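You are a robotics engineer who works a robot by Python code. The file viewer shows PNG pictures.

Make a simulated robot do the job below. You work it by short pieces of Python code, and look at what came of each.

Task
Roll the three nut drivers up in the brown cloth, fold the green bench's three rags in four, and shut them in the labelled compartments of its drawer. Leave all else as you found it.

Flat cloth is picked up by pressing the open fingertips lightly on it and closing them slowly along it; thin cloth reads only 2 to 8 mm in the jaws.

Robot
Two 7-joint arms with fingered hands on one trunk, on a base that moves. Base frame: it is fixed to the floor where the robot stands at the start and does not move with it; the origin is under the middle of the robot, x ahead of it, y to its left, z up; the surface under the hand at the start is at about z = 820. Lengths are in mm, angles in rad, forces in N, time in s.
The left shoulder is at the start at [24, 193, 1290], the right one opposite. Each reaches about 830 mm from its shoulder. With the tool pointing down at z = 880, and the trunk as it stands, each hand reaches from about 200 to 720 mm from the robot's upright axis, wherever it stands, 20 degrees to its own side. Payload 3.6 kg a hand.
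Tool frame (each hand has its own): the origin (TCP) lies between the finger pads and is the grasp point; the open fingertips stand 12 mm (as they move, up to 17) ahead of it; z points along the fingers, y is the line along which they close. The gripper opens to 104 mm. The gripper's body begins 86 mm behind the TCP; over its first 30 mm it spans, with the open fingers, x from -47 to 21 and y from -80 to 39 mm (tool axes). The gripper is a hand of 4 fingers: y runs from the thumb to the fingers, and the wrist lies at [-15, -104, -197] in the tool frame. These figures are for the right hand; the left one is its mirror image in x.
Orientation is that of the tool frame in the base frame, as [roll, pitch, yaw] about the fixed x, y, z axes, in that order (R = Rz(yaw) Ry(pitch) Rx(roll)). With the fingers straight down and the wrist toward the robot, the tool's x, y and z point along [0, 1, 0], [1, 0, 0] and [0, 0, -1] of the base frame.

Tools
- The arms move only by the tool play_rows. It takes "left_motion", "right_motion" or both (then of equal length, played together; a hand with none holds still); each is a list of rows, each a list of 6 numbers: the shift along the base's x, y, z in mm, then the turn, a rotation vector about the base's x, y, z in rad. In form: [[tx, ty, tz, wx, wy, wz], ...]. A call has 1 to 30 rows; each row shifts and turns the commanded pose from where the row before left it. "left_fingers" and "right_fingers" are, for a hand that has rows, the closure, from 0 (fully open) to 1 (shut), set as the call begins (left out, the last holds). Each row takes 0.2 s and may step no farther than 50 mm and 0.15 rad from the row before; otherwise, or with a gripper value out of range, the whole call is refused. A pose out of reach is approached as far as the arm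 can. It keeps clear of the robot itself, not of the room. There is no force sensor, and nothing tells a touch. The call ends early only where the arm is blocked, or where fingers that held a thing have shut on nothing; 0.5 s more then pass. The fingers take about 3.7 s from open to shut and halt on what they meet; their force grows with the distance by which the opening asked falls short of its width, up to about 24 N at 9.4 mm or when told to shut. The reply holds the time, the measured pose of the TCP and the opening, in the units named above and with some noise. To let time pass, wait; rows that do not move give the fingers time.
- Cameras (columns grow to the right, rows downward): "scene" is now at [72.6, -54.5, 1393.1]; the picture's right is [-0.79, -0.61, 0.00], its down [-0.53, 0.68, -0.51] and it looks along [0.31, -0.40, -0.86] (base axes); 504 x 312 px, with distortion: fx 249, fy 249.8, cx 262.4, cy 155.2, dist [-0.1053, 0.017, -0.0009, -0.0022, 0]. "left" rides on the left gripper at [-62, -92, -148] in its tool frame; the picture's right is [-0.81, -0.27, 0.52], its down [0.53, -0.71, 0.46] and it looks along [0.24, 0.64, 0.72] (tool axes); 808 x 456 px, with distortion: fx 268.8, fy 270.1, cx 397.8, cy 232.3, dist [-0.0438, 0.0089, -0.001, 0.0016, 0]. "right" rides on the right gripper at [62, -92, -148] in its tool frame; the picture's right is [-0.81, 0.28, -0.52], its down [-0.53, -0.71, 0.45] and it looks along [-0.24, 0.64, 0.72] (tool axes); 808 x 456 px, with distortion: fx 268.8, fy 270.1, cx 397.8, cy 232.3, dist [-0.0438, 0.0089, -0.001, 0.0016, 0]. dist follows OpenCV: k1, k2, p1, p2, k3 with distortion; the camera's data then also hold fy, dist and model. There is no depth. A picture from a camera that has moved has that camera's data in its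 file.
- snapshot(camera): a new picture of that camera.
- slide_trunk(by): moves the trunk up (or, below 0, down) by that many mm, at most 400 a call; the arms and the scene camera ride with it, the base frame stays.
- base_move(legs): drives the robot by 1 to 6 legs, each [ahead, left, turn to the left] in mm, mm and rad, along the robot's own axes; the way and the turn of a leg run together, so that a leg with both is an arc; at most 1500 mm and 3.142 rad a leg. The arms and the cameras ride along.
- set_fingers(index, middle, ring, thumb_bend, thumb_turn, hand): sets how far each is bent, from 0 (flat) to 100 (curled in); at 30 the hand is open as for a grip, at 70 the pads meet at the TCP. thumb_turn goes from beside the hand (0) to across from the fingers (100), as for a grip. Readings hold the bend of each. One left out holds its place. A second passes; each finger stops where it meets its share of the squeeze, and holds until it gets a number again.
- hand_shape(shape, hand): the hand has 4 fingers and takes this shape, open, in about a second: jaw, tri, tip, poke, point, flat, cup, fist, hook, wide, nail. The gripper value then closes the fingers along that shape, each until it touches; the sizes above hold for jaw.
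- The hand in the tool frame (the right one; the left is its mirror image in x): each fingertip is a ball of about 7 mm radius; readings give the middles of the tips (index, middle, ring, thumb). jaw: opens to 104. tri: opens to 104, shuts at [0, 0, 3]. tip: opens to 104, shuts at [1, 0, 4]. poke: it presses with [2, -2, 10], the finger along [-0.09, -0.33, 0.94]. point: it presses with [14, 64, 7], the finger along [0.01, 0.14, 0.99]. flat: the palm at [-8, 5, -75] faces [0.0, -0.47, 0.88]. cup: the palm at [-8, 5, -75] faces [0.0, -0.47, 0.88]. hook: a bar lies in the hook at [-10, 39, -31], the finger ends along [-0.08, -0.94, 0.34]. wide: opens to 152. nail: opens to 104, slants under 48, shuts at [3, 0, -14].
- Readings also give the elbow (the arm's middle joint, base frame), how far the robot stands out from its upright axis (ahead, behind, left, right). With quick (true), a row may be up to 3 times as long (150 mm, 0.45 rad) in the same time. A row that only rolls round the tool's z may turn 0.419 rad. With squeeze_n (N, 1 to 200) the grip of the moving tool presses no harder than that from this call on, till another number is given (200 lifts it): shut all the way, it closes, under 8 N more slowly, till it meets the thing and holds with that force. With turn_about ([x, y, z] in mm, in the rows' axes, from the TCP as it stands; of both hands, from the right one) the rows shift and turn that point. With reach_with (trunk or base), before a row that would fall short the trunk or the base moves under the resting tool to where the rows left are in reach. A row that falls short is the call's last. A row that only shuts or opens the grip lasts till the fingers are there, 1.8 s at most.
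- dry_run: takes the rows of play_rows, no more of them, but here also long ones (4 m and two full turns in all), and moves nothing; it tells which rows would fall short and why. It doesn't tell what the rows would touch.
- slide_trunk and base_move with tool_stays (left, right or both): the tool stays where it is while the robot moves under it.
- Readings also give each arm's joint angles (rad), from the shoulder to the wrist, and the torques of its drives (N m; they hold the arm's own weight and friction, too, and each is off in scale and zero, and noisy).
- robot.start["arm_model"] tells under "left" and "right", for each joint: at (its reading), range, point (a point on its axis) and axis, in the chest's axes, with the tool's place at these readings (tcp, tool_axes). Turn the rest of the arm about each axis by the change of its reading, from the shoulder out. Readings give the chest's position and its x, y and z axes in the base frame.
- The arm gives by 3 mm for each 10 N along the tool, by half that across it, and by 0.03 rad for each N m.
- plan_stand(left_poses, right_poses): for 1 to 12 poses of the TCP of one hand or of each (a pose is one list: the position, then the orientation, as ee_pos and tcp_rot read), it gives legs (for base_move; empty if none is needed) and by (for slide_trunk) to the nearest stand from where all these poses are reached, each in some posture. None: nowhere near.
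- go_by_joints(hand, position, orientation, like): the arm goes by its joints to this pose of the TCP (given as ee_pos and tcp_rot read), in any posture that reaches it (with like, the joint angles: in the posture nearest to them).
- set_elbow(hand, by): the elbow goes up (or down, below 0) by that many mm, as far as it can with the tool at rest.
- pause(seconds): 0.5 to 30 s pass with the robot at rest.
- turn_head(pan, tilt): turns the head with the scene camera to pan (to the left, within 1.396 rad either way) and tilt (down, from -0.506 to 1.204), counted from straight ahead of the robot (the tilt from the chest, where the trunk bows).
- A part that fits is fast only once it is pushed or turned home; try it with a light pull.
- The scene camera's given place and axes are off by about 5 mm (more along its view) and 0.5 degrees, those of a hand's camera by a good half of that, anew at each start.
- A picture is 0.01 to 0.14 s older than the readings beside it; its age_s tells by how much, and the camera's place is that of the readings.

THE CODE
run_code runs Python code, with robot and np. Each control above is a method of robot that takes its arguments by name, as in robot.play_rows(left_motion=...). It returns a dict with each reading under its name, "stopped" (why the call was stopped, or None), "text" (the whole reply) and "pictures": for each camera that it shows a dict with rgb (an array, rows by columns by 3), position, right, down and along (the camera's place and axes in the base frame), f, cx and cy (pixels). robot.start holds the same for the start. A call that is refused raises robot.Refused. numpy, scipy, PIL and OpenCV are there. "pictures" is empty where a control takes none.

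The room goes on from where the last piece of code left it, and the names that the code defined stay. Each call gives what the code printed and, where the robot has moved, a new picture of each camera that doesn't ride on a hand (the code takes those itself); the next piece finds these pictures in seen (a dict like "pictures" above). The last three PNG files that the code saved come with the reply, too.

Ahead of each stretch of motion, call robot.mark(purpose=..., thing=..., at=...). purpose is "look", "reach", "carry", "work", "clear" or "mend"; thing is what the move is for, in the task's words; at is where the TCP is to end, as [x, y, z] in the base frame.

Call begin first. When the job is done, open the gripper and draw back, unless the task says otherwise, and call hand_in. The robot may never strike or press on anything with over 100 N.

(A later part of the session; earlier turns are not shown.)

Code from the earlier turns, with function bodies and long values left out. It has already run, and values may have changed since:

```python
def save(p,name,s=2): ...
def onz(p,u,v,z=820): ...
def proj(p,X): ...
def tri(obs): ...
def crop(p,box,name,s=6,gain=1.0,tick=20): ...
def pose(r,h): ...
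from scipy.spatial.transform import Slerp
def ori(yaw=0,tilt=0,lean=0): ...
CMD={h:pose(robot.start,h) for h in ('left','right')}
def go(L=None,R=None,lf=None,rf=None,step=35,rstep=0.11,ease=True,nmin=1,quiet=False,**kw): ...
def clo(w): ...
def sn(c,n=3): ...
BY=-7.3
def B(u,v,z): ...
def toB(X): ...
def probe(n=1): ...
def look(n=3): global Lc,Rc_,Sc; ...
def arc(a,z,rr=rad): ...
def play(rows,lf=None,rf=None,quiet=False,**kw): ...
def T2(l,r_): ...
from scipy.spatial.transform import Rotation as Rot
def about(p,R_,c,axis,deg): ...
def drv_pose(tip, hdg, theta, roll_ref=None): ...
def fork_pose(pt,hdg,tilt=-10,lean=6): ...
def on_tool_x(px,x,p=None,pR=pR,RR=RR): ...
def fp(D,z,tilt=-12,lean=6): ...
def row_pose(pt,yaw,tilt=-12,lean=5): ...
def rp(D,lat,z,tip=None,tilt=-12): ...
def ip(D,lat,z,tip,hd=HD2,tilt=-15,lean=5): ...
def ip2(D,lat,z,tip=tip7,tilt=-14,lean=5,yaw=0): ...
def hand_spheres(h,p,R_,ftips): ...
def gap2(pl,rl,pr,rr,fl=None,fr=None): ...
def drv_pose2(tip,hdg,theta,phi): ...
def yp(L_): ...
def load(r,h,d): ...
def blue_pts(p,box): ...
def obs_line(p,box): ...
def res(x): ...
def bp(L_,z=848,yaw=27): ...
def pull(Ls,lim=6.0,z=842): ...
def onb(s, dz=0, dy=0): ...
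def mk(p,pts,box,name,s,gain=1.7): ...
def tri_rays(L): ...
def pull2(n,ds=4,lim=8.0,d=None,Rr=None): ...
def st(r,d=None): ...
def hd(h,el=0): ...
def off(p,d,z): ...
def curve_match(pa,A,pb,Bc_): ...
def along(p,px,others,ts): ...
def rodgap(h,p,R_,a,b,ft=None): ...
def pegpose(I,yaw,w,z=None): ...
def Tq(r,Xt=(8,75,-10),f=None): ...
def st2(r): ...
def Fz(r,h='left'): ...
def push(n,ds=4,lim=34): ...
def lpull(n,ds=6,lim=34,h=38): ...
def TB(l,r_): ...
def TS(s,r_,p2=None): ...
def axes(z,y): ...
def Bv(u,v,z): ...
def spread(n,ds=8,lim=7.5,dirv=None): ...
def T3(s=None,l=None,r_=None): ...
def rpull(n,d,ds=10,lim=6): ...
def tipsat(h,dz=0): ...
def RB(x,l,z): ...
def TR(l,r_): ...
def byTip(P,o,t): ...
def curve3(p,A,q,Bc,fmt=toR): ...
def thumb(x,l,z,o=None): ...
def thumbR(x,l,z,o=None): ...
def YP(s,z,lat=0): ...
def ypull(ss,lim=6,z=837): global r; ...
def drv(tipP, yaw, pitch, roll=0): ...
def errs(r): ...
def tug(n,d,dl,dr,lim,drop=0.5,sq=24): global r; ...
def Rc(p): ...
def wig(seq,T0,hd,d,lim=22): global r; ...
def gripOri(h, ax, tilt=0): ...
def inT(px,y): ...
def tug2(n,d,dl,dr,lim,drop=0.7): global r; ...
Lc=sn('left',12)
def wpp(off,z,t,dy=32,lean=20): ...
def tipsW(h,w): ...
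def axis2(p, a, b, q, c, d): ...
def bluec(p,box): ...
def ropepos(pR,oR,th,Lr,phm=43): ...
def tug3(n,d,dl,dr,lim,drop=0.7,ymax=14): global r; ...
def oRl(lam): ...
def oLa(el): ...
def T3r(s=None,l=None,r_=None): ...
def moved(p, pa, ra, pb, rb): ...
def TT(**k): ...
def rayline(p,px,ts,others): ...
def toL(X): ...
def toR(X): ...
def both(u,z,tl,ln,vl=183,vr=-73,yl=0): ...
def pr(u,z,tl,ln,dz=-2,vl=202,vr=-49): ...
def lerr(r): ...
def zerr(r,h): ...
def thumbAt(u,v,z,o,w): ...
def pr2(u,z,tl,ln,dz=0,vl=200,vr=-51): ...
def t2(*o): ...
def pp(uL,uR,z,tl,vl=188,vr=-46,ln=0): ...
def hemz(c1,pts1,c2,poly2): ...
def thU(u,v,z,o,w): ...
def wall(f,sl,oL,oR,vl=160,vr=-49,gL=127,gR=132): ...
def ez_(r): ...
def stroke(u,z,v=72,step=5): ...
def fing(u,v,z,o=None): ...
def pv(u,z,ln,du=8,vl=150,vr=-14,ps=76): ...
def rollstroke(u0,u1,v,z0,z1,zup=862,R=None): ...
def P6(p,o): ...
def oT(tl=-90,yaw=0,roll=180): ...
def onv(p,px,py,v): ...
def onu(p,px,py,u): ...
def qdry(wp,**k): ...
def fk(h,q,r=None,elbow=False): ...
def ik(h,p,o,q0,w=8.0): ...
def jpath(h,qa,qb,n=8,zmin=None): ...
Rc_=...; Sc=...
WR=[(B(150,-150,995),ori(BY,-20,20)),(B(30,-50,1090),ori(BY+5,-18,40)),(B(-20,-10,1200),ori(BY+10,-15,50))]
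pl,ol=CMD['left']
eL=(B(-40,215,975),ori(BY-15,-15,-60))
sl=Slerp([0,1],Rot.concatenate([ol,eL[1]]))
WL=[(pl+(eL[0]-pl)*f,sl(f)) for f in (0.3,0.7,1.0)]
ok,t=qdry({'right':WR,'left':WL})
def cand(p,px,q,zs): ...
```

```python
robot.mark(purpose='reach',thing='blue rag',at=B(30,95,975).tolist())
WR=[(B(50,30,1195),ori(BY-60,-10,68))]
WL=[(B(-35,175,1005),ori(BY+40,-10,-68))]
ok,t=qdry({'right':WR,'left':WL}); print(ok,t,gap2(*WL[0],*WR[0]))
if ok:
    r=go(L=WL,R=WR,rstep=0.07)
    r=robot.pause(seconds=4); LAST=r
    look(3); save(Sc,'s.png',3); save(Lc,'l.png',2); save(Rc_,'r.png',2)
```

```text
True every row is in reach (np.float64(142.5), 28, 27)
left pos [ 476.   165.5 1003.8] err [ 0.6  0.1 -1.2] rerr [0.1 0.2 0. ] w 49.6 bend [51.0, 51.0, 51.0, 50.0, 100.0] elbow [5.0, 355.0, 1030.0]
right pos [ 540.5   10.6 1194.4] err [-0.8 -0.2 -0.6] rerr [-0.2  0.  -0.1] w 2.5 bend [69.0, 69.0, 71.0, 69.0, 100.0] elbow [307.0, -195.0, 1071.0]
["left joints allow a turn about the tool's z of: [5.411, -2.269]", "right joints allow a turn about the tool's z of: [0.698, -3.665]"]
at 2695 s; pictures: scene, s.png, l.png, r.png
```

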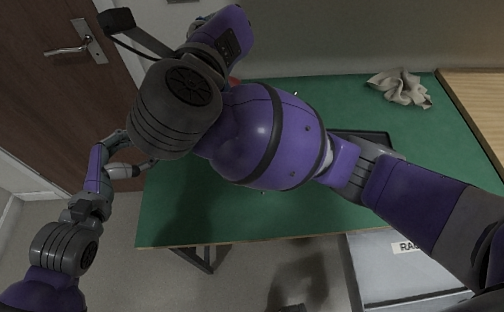

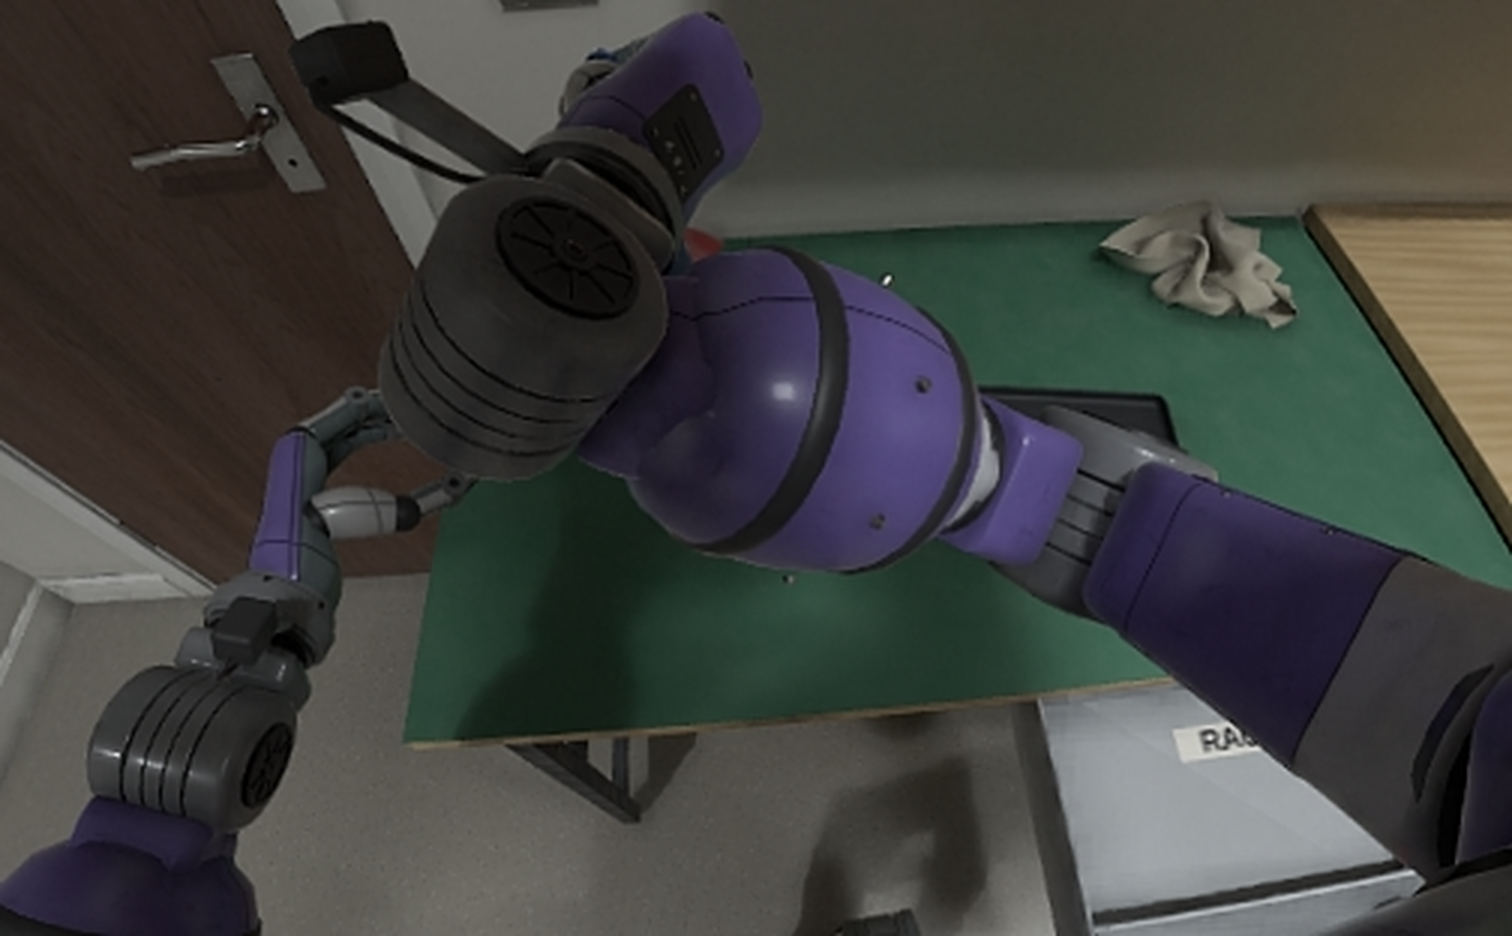

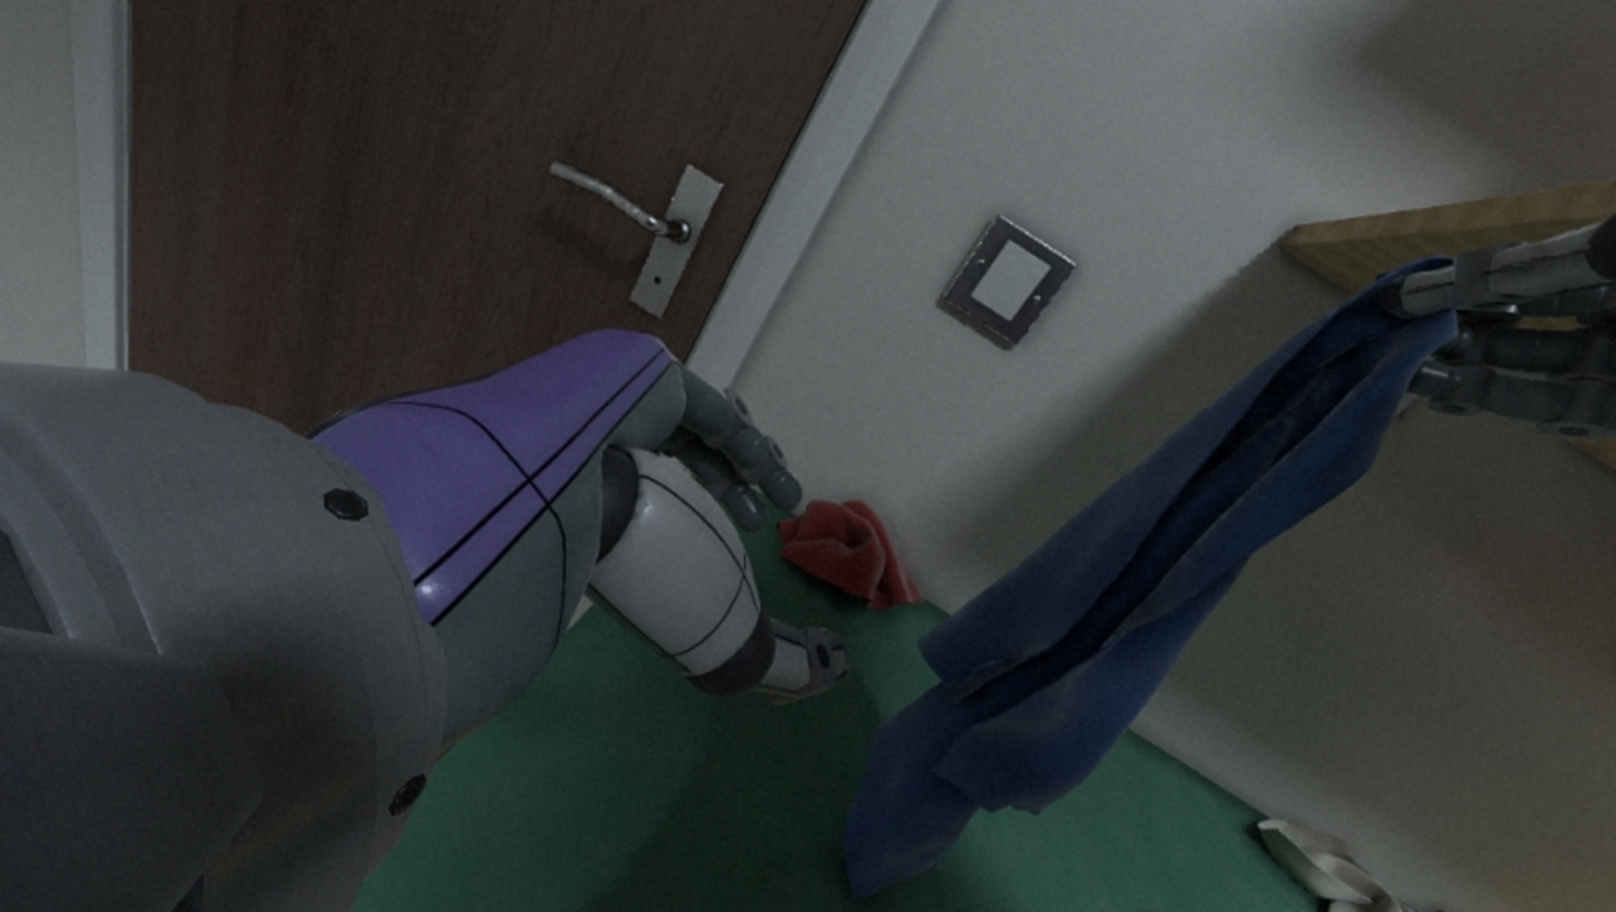

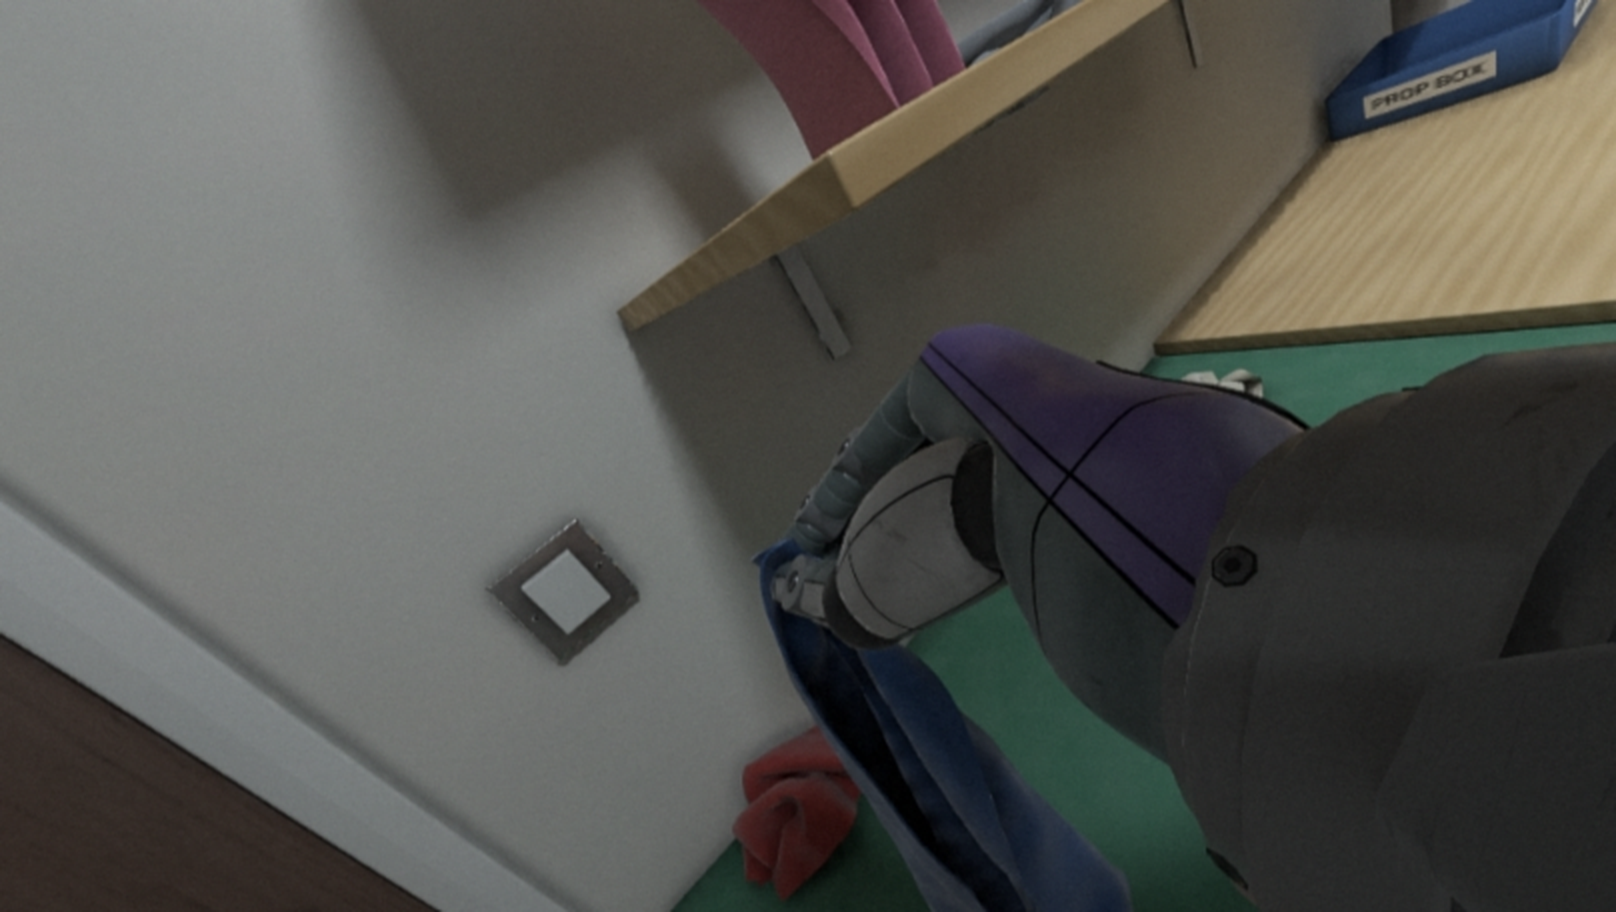

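```python
Lc=sn('left',6)
crop(Lc,(410,230,640,456),'l.png',6,2.4)
G0=B(-20,-10,1200); G1=CMD['right'][0]; Q=Rot.from_euler('z',-70,degrees=True)
for nm,X in (('corner',B(-81,-2,962)),('fold',B(8,30,930)),('bottom',B(-61,-20,850)),('mid',B(-55,-25,950))):
    Y=G1+Q.apply(X-G0); print(nm,toB(Y).round(),np.round(proj(Lc,Y)),np.round(proj(Rc_,Y)))
for px in ((472,341),(460,322),(467,385),(478,352)):
    print(px,[ (toB(X).round(), round(np.linalg.norm(X-G1))) for X in [onz(Lc,*px,z) for z in (930,945,960,975)]])
```

```text
corner [ 37.  90. 957.] [458. 328.] [488. 508.]
fold [ 97.  17. 925.] [492. 345.] [495. 418.]
bottom [ 27.  65. 845.] [418. 408.] [546. 533.]
mid [ 24.  58. 945.] [478. 362.] [523. 494.]
(472, 341) [(array([ 72.,  52., 930.]), 267), (array([ 49.,  64., 945.]), 252), (array([ 26.,  76., 960.]), 241), (array([  3.,  88., 975.]), 232)]
(460, 322) [(array([ 93.,  69., 930.]), 271), (array([ 68.,  80., 945.]), 256), (array([ 43.,  90., 960.]), 243), (array([ 18., 100., 975.]), 233)]
(467, 385) [(array([  5.,  60., 930.]), 271), (array([-13.,  72., 945.]), 261), (array([-30.,  83., 960.]), 254), (array([-47.,  94., 975.]), 249)]
(478, 352) [(array([ 60.,  45., 930.]), 266), (array([ 38.,  57., 945.]), 252), (array([ 16.,  70., 960.]), 241), (array([ -6.,  82., 975.]), 233)]
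at 2695 s; pictures: l.png
```

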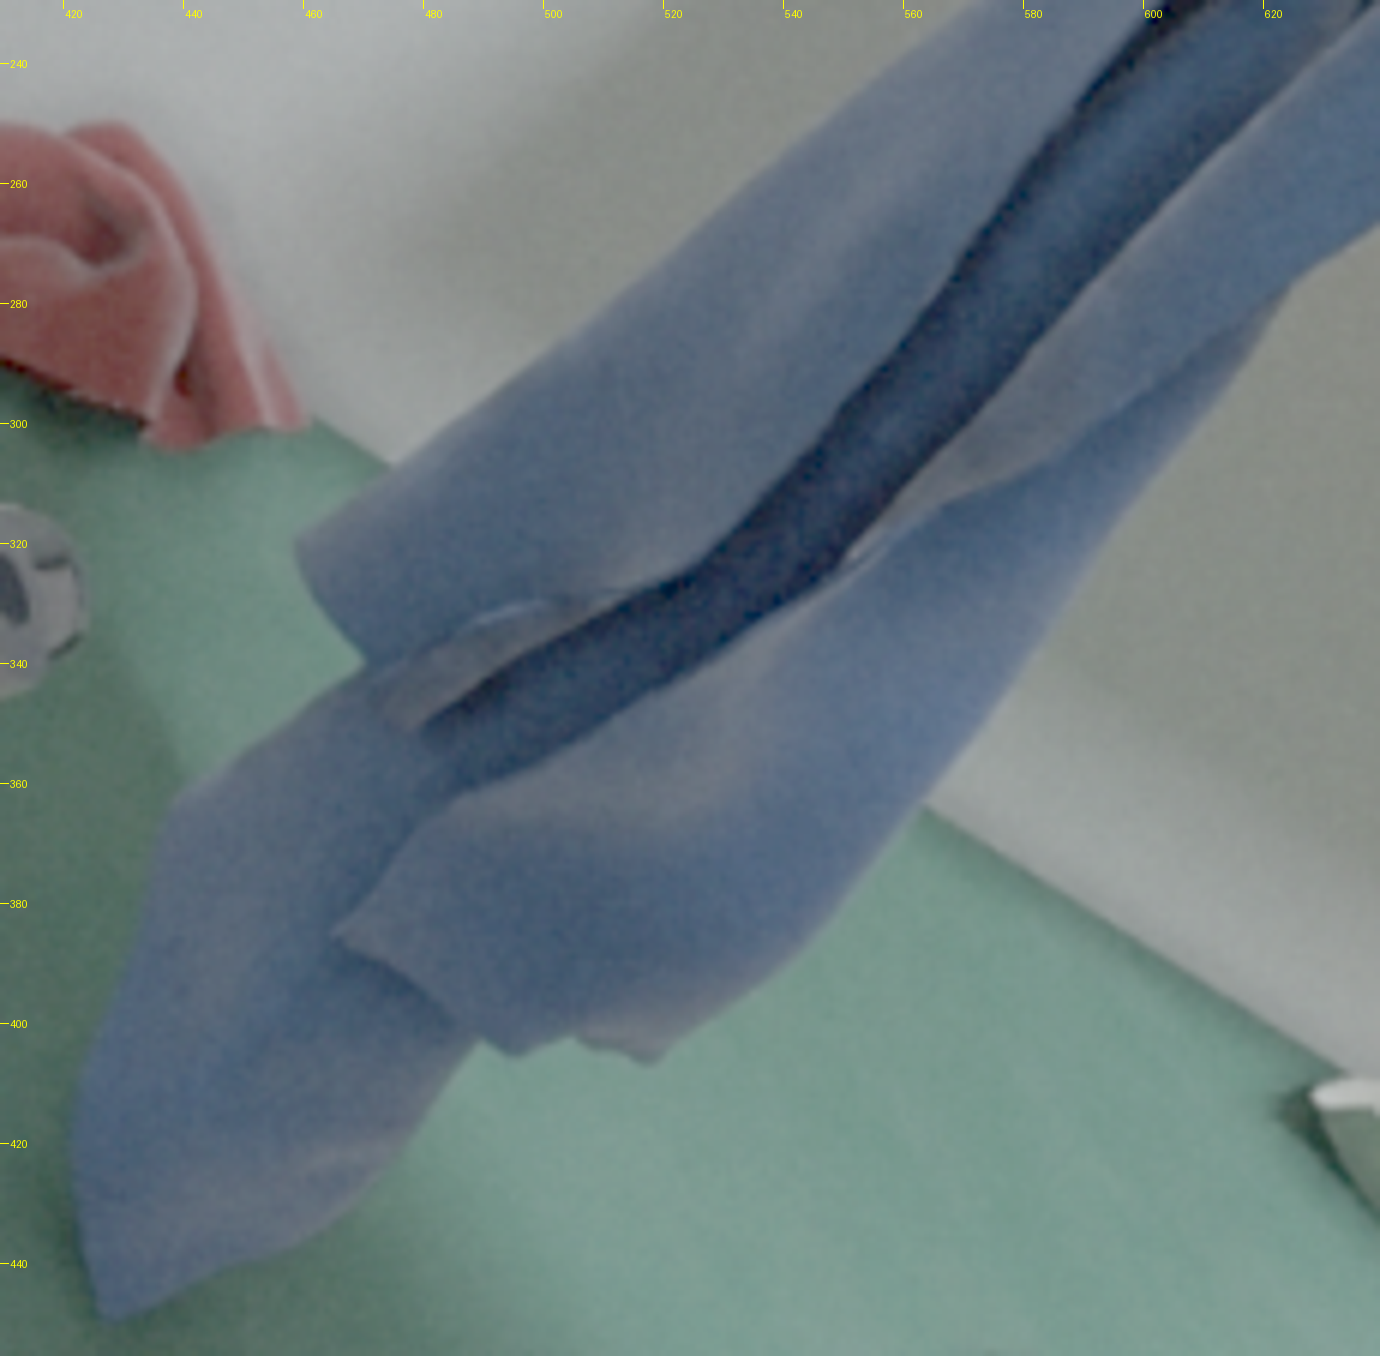

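```python
L1=Lc
oL=ori(BY+50,-8,-68); zt=oL.apply([0,0,1])
T=B(31,63,976)
W=[(T-zt*45,oL)]
ok,t=qdry({'left':W+[(T,oL)]}); print(ok,t,gap2(T,oL,*CMD['right']))
if ok:
    r=go(L=W,lf=clo(32),step=18)
    r=robot.pause(seconds=1.5); LAST=r
    Lc=sn('left',6); crop(Lc,(360,200,600,430),'l.png',6,2.4)
    print(np.round(proj(Lc,B(20,68,957))), np.round(proj(Lc,T)))
```

```text
True every row is in reach (np.float64(101.2), 28, 27)
left pos [498.3  74.  991.8] err [ 1.7 -1.  -0.9] rerr [ 0.2 -0.1  0.2] w 30.5 bend [57.0, 58.0, 57.0, 58.0, 100.0] elbow [8.0, 184.0, 983.0]
["left joints allow a turn about the tool's z of: [5.061, 0.0]"]
[401. 318.] [423. 300.]
at 2698 s; pictures: scene, l.png
```

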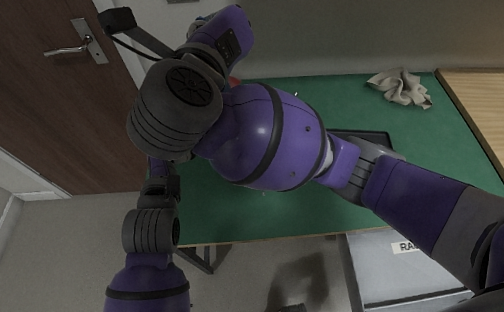

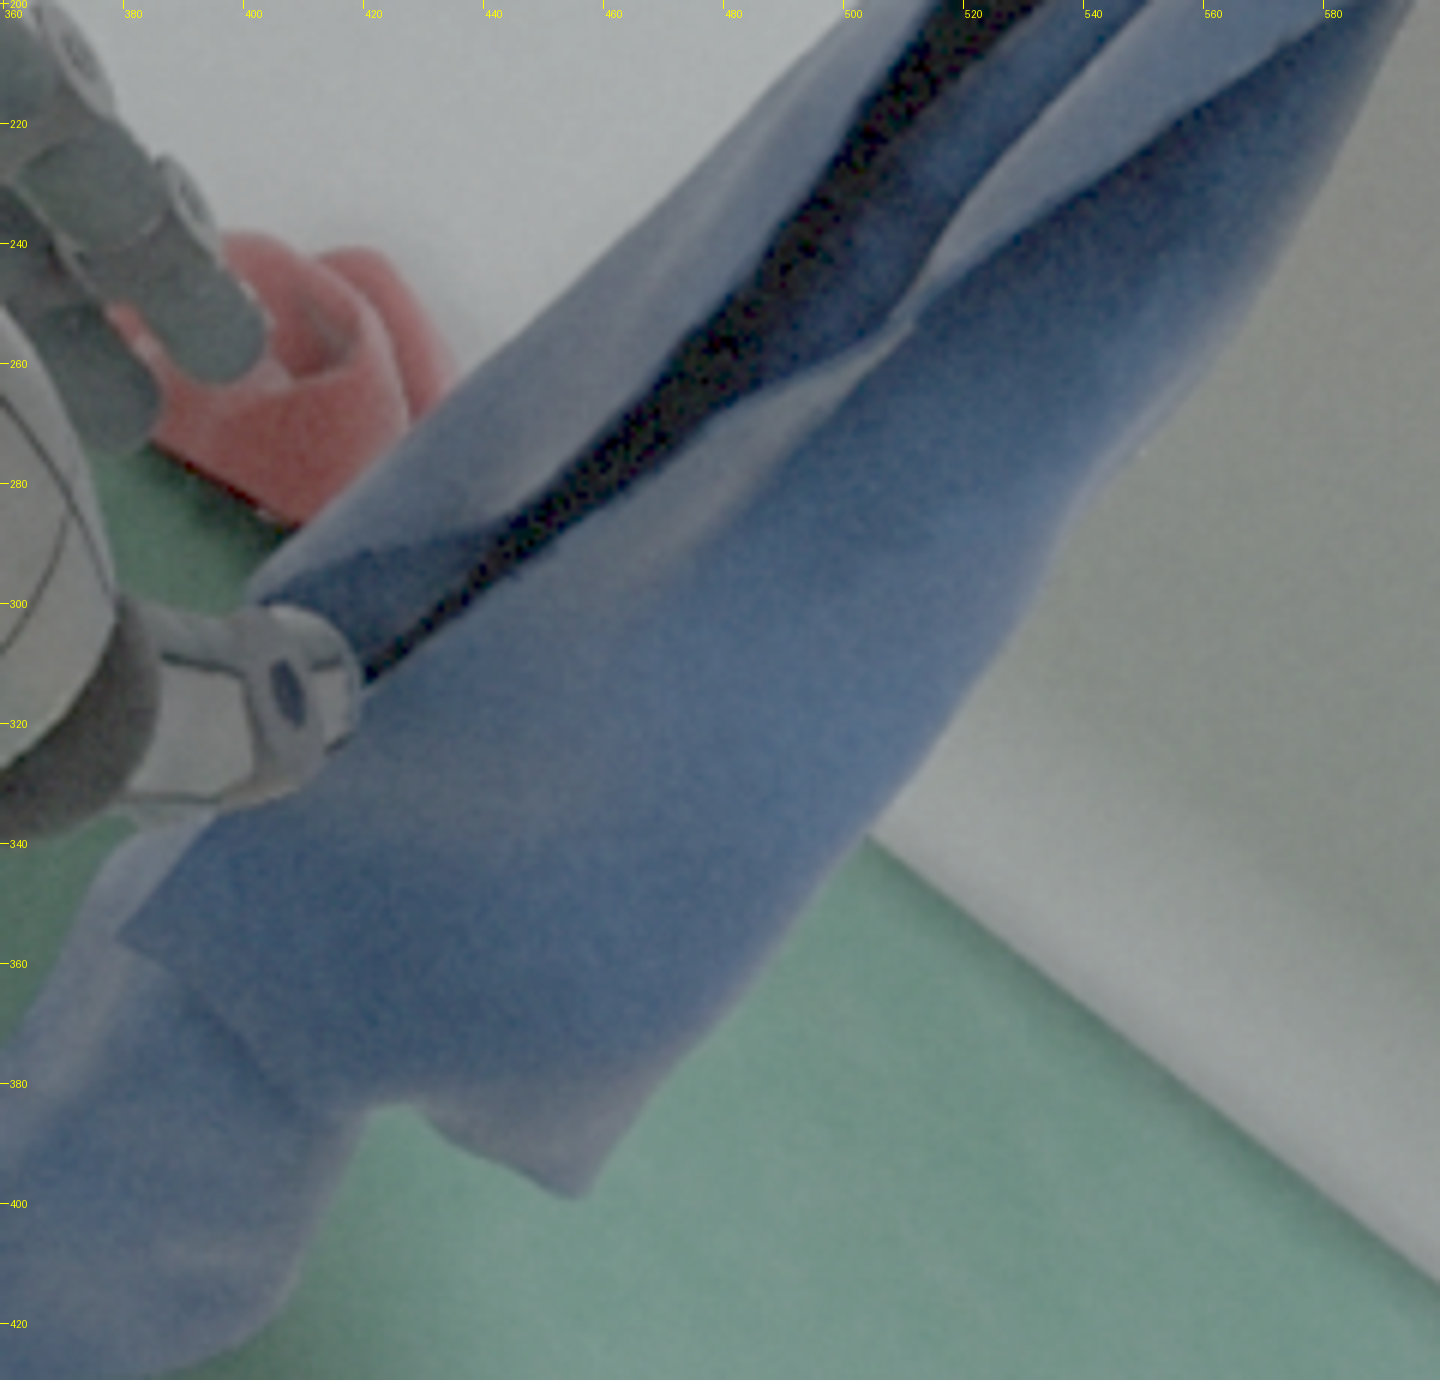

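```python
pL,oLm=pose(LAST,'left')
def intool(X,h='left'):
    p,o=pose(LAST,h); return o.inv().apply(X-p).round()
for nm,a,b in (('rflap corner',(466,385),(379,356)),('rflap2',(518,406),(455,399)),('hem kink',(524,325),(445,285)),('corner?',(477,351),(401,312)),('corner2?',(477,351),(401,298))):
    X,e=tri([(L1,*a),(Lc,*b)]); print(nm,toB(X).round(),np.round(e,1),'d',round(np.linalg.norm(X-G1)),'tool',intool(X))
for z in (945,955,965,975):
    X=onz(L1,477,351,z); print(z,toB(X).round(),np.round(proj(Lc,X)),round(np.linalg.norm(X-G1)),intool(X))
```

```text
rflap corner [ -0.  63. 932.] [1. 1.] d 270 tool [ 46. -26.  36.]
rflap2 [ 30. -11. 921.] [0. 0.] d 278 tool [ 25. -65. 104.]
hem kink [  13.   59. 1009.] [0.8 0.8] d 192 tool [-28. -10.  20.]
corner? [ 17.  71. 961.] [1.6 1.6] d 240 tool [19. -6. 34.]
corner2? [  7.  78. 973.] [5.8 5.8] d 231 tool [12. -5. 19.]
945 [ 38.  58. 945.] [410. 323.] 252 [25. -4. 63.]
955 [ 24.  67. 955.] [403. 318.] 244 [22. -6. 44.]
965 [  9.  75. 965.] [394. 313.] 238 [18. -7. 24.]
975 [ -6.  83. 975.] [384. 306.] 233 [15. -9.  5.]
at 2698 s; pictures: none, as the robot has not moved
```

```python
T=pL+oLm.apply([5,3,46])
r=go(L=[(T,oL)],step=10)
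L2=Lc; Lc=sn('left',5); crop(Lc,(340,190,560,400),'l0.png',6,2.4)
Rc_=sn('right',3); crop(Rc_,(400,330,620,456),'r.png',5,2.4)
```

```text
left pos [531.5  48.7 968.9] err [ 1.2 -0.  -1.6] rerr [ 0.2 -0.1  0.1] w 30.5 bend [57.0, 58.0, 57.0, 58.0, 100.0] elbow [68.0, 246.0, 978.0]
["left joints allow a turn about the tool's z of: [5.061, -0.873]"]
at 2701 s; pictures: scene, l0.png, r.png
```

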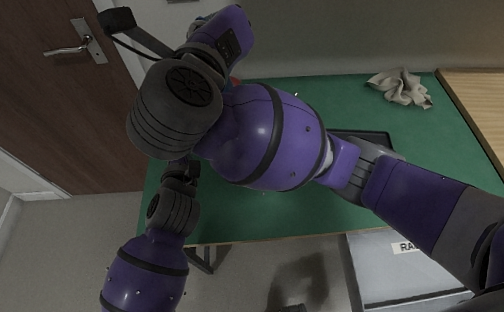

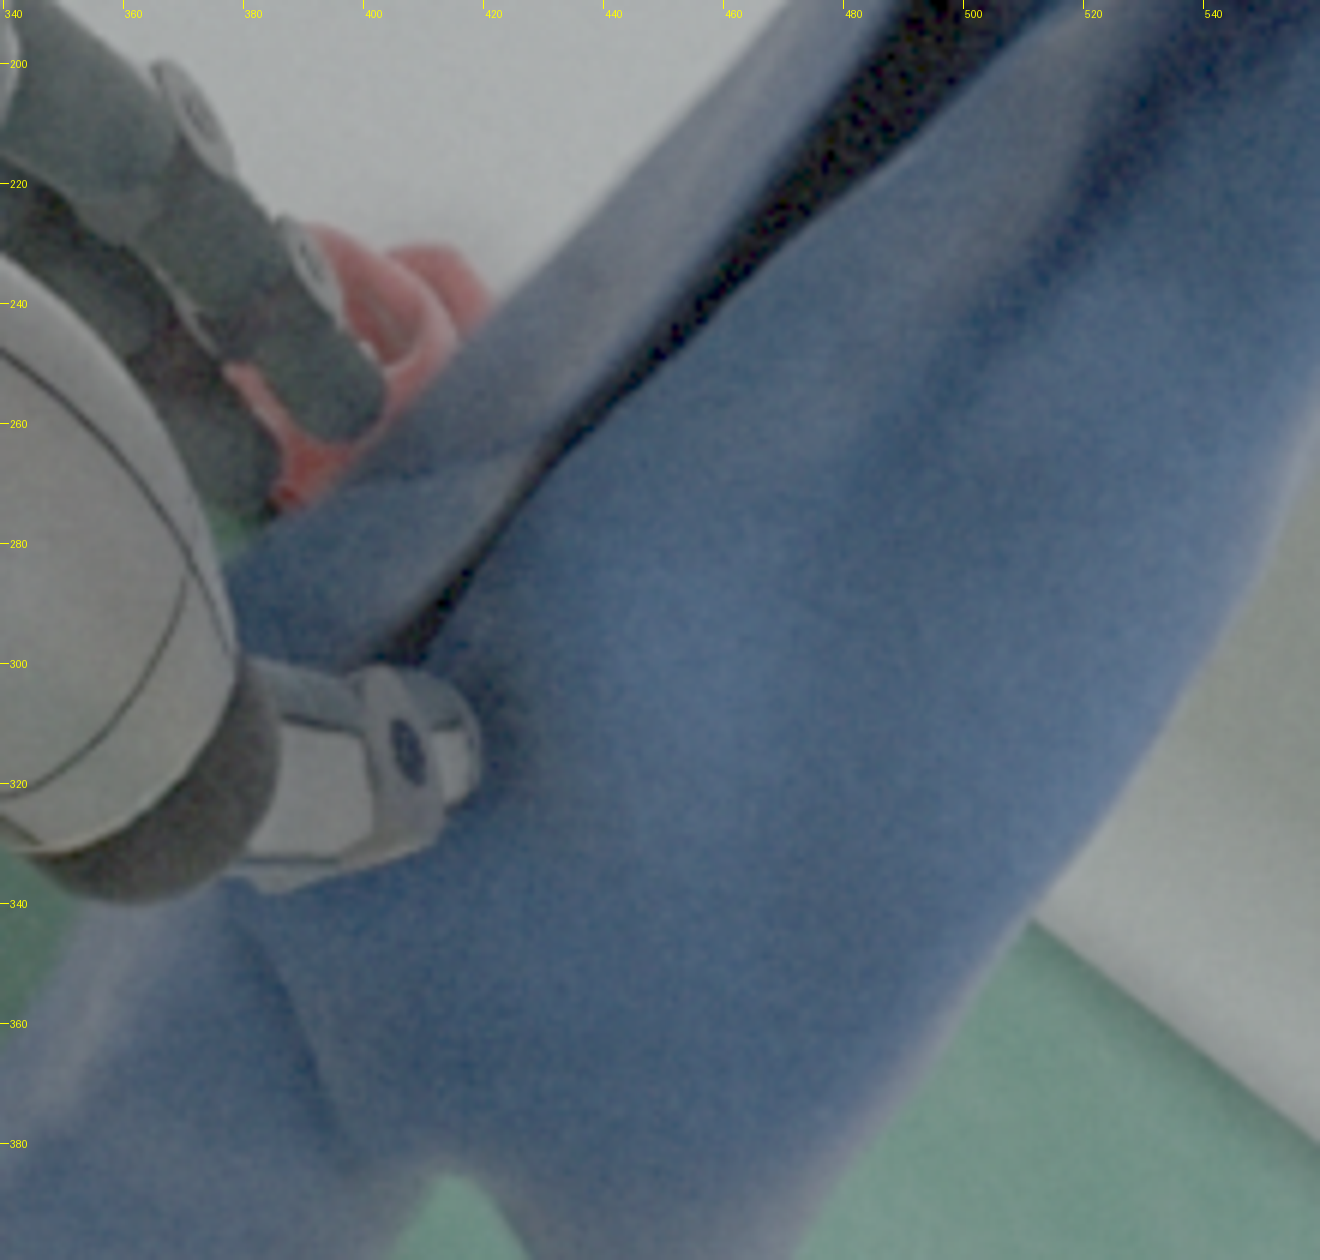

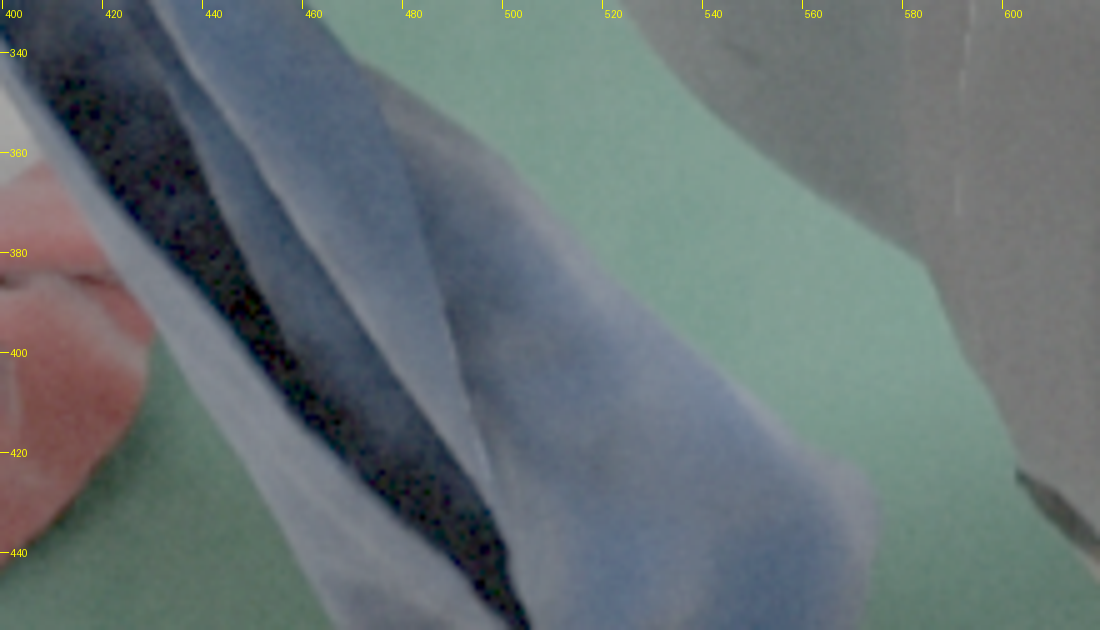

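```python
robot.mark(purpose='mend',thing='blue rag',at=B(30,63,972).tolist())
WL=[(T-oL.apply([0,0,1])*62+oL.apply([0,8,0]),oL)]
for ps,ln in ((-60,42),(-60,48),(-55,45),(-50,45)):
    WR=[(B(50,30,1195),ori(BY+ps,-10,ln))]
    ok,t=qdry({'right':WR,'left':WL}); print(ps,ln,ok,t,gap2(*WL[0],*WR[0]))
    if ok: break
if ok:
    r=go(L=WL,R=WR,step=14,rstep=0.07)
    r=robot.pause(seconds=3); LAST=r
    Lc=sn('left',6); crop(Lc,(360,170,640,456),'l.png',5,2.4)
    Rc_=sn('right',4); crop(Rc_,(340,250,620,456),'r.png',5,2.4)
```

```text
-60 42 True every row is in reach (np.float64(154.2), 28, 27)
left pos [495.7  94.  992.7] err [ 0.9 -0.1 -1.9] rerr [ 0.2 -0.   0.1] w 30.5 bend [57.0, 58.0, 57.0, 58.0, 100.0] elbow [35.0, 295.0, 994.0]
right pos [ 540.5    9.8 1193.4] err [-0.8 -1.  -1.6] rerr [-0.1  0.3 -0. ] w 2.5 bend [69.0, 69.0, 71.0, 69.0, 100.0] elbow [274.0, -69.0, 1073.0]
["left joints allow a turn about the tool's z of: [5.061, -2.094]", "right joints allow a turn about the tool's z of: [0.0, -6.109]"]
at 2706 s; pictures: scene, l.png, r.png
```

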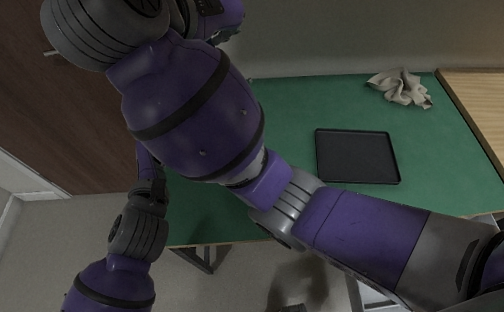

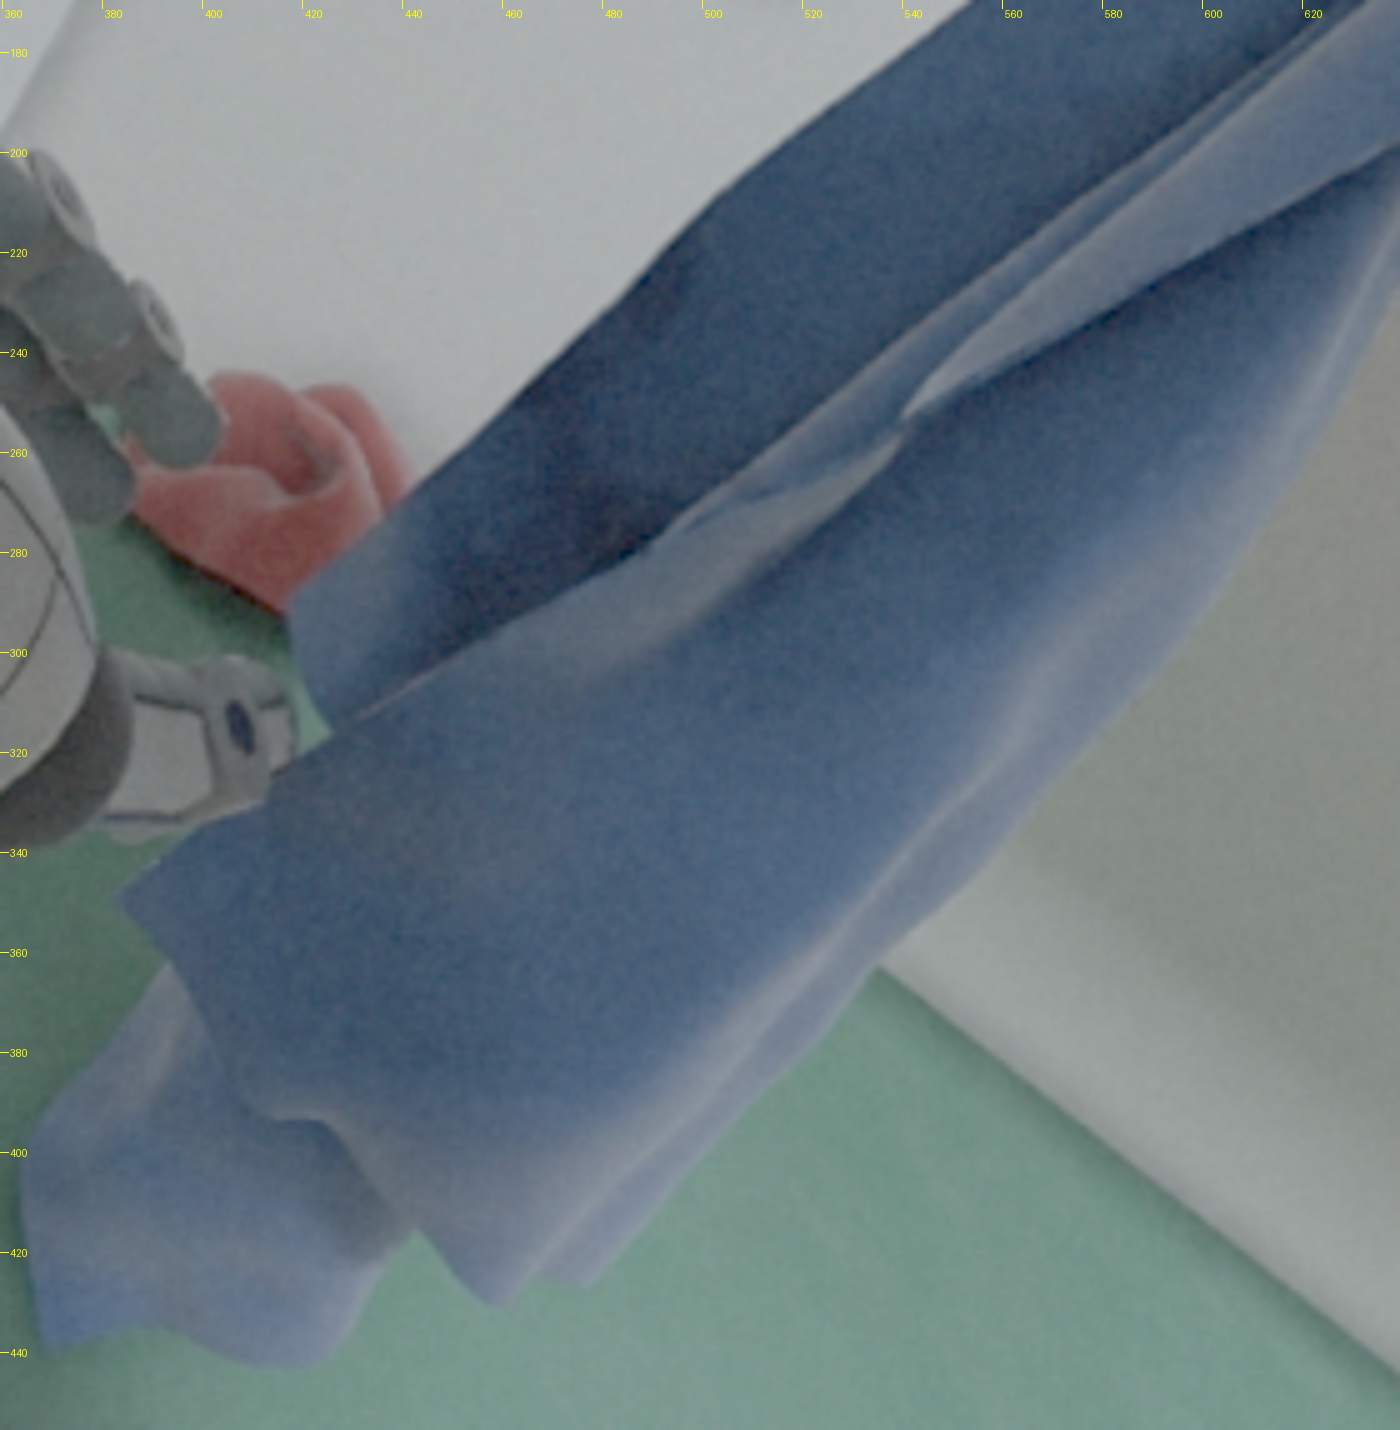

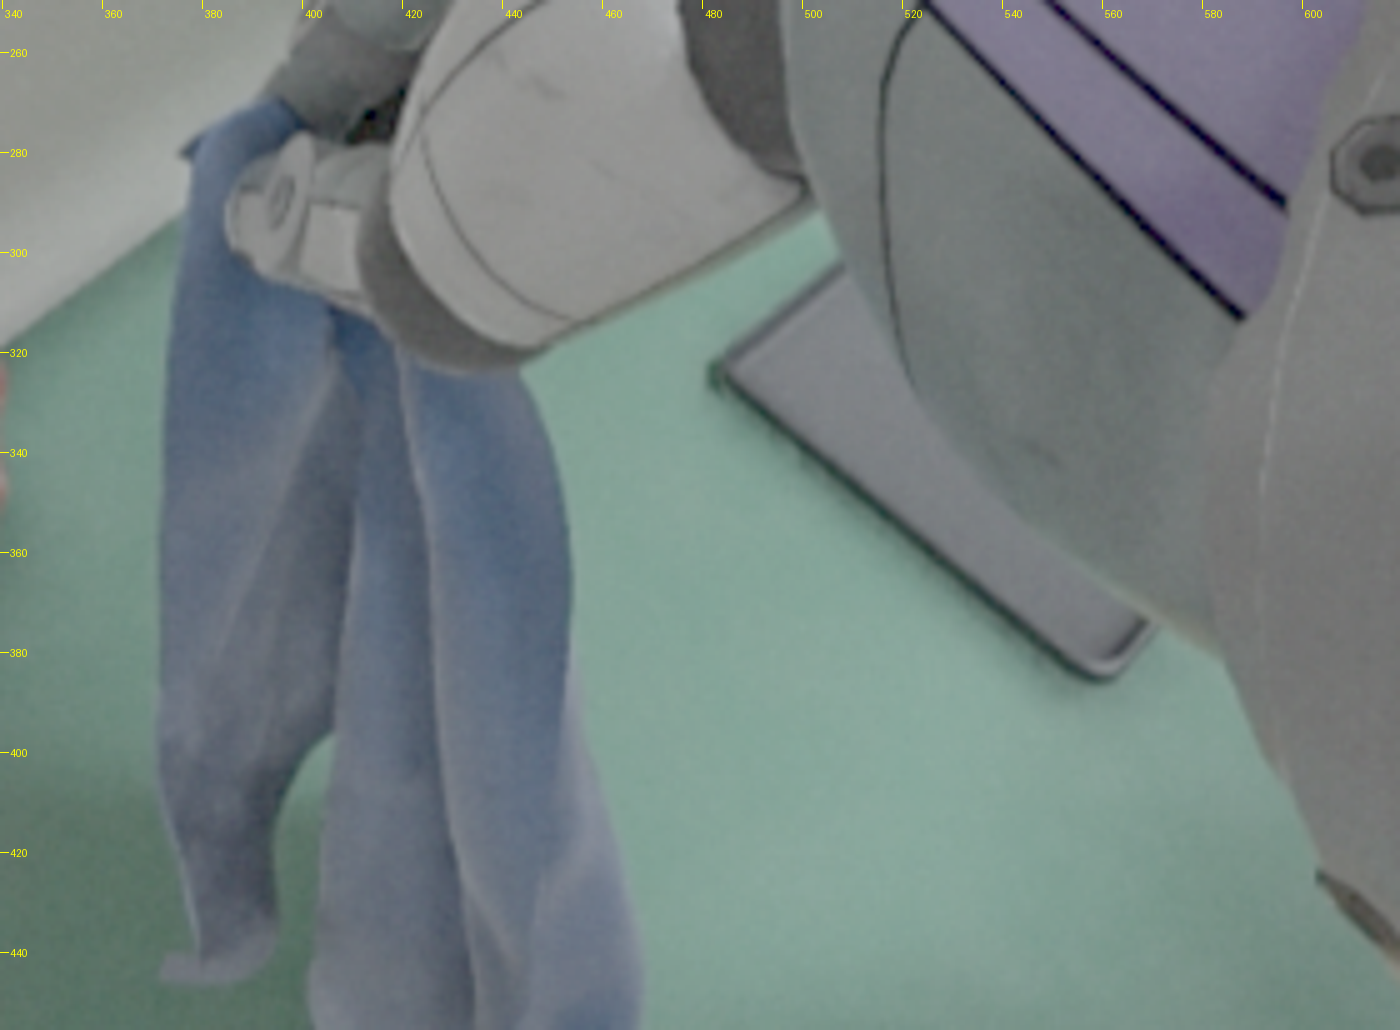

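```python
def raycheck(p,px,q,ds,h='left'):
    o=np.array(p['position']); X0=onz(p,*px,900); d=X0-o; d/=np.linalg.norm(d)
    if d@np.array(p['along'])<0: d=-d
    for s in ds:
        X=o+d*s; print('  ',s,toB(X).round(),np.round(proj(q,X)),'d',round(np.linalg.norm(X-CMD['right' if h=='left' else 'left'][0])),'tool',intool(X,h))
print('Lc (417,290)'); raycheck(Lc,(417,290),Rc_,range(200,330,15))
print('Lc (426,314)'); raycheck(Lc,(426,314),Rc_,range(200,330,15))
print('Lc (502,210)'); raycheck(Lc,(502,210),Rc_,range(200,300,15))
save(Rc_,'r.png',2)
```

```text
Lc (417,290)
   200 [  7.  91. 992.] [405. 491.] d 216 tool [-7. -4. 18.]
   215 [ 20.  91. 984.] [397. 480.] d 221 tool [-3.  3. 31.]
   230 [ 33.  90. 977.] [390. 470.] d 227 tool [ 2. 10. 44.]
   245 [ 46.  90. 969.] [383. 461.] d 234 tool [ 6. 17. 56.]
   260 [ 59.  90. 961.] [377. 452.] d 242 tool [10. 24. 69.]
   275 [ 72.  90. 953.] [371. 445.] d 250 tool [15. 31. 81.]
   290 [ 84.  89. 946.] [366. 438.] d 259 tool [19. 38. 94.]
   305 [ 97.  89. 938.] [361. 431.] d 268 tool [ 23.  44. 107.]
   320 [110.  89. 930.] [357. 425.] d 278 tool [ 28.  51. 119.]
Lc (426,314)
   200 [  2.  76. 985.] [421. 484.] d 220 tool [ -5. -20.  25.]
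   215 [ 14.  74. 977.] [414. 473.] d 226 tool [ -0. -14.  39.]
   230 [ 27.  73. 968.] [407. 463.] d 232 tool [ 4. -9. 52.]
   245 [ 39.  71. 960.] [401. 454.] d 239 tool [ 9. -3. 65.]
   260 [ 51.  70. 952.] [395. 446.] d 246 tool [13.  3. 78.]
   275 [ 64.  69. 944.] [390. 438.] d 255 tool [18.  8. 91.]
   290 [ 76.  67. 935.] [385. 432.] d 264 tool [ 23.  14. 104.]
   305 [ 89.  66. 927.] [381. 425.] d 273 tool [ 27.  20. 117.]
   320 [101.  64. 919.] [377. 419.] d 283 tool [ 32.  25. 131.]
Lc (502,210)
   200 [  33.   79. 1069.] [385. 428.] d 136 tool [-87.  15.  16.]
   215 [  48.   78. 1067.] [375. 414.] d 137 tool [-89.  23.  28.]
   230 [  63.   77. 1065.] [367. 401.] d 139 tool [-91.  32.  41.]
   245 [  78.   76. 1063.] [359. 389.] d 142 tool [-92.  40.  53.]
   260 [  93.   75. 1061.] [351. 379.] d 147 tool [-94.  48.  65.]
   275 [ 108.   73. 1059.] [345. 369.] d 154 tool [-95.  56.  78.]
   290 [ 122.   72. 1058.] [339. 359.] d 161 tool [-97.  65.  90.]
at 2706 s; pictures: r.png
```

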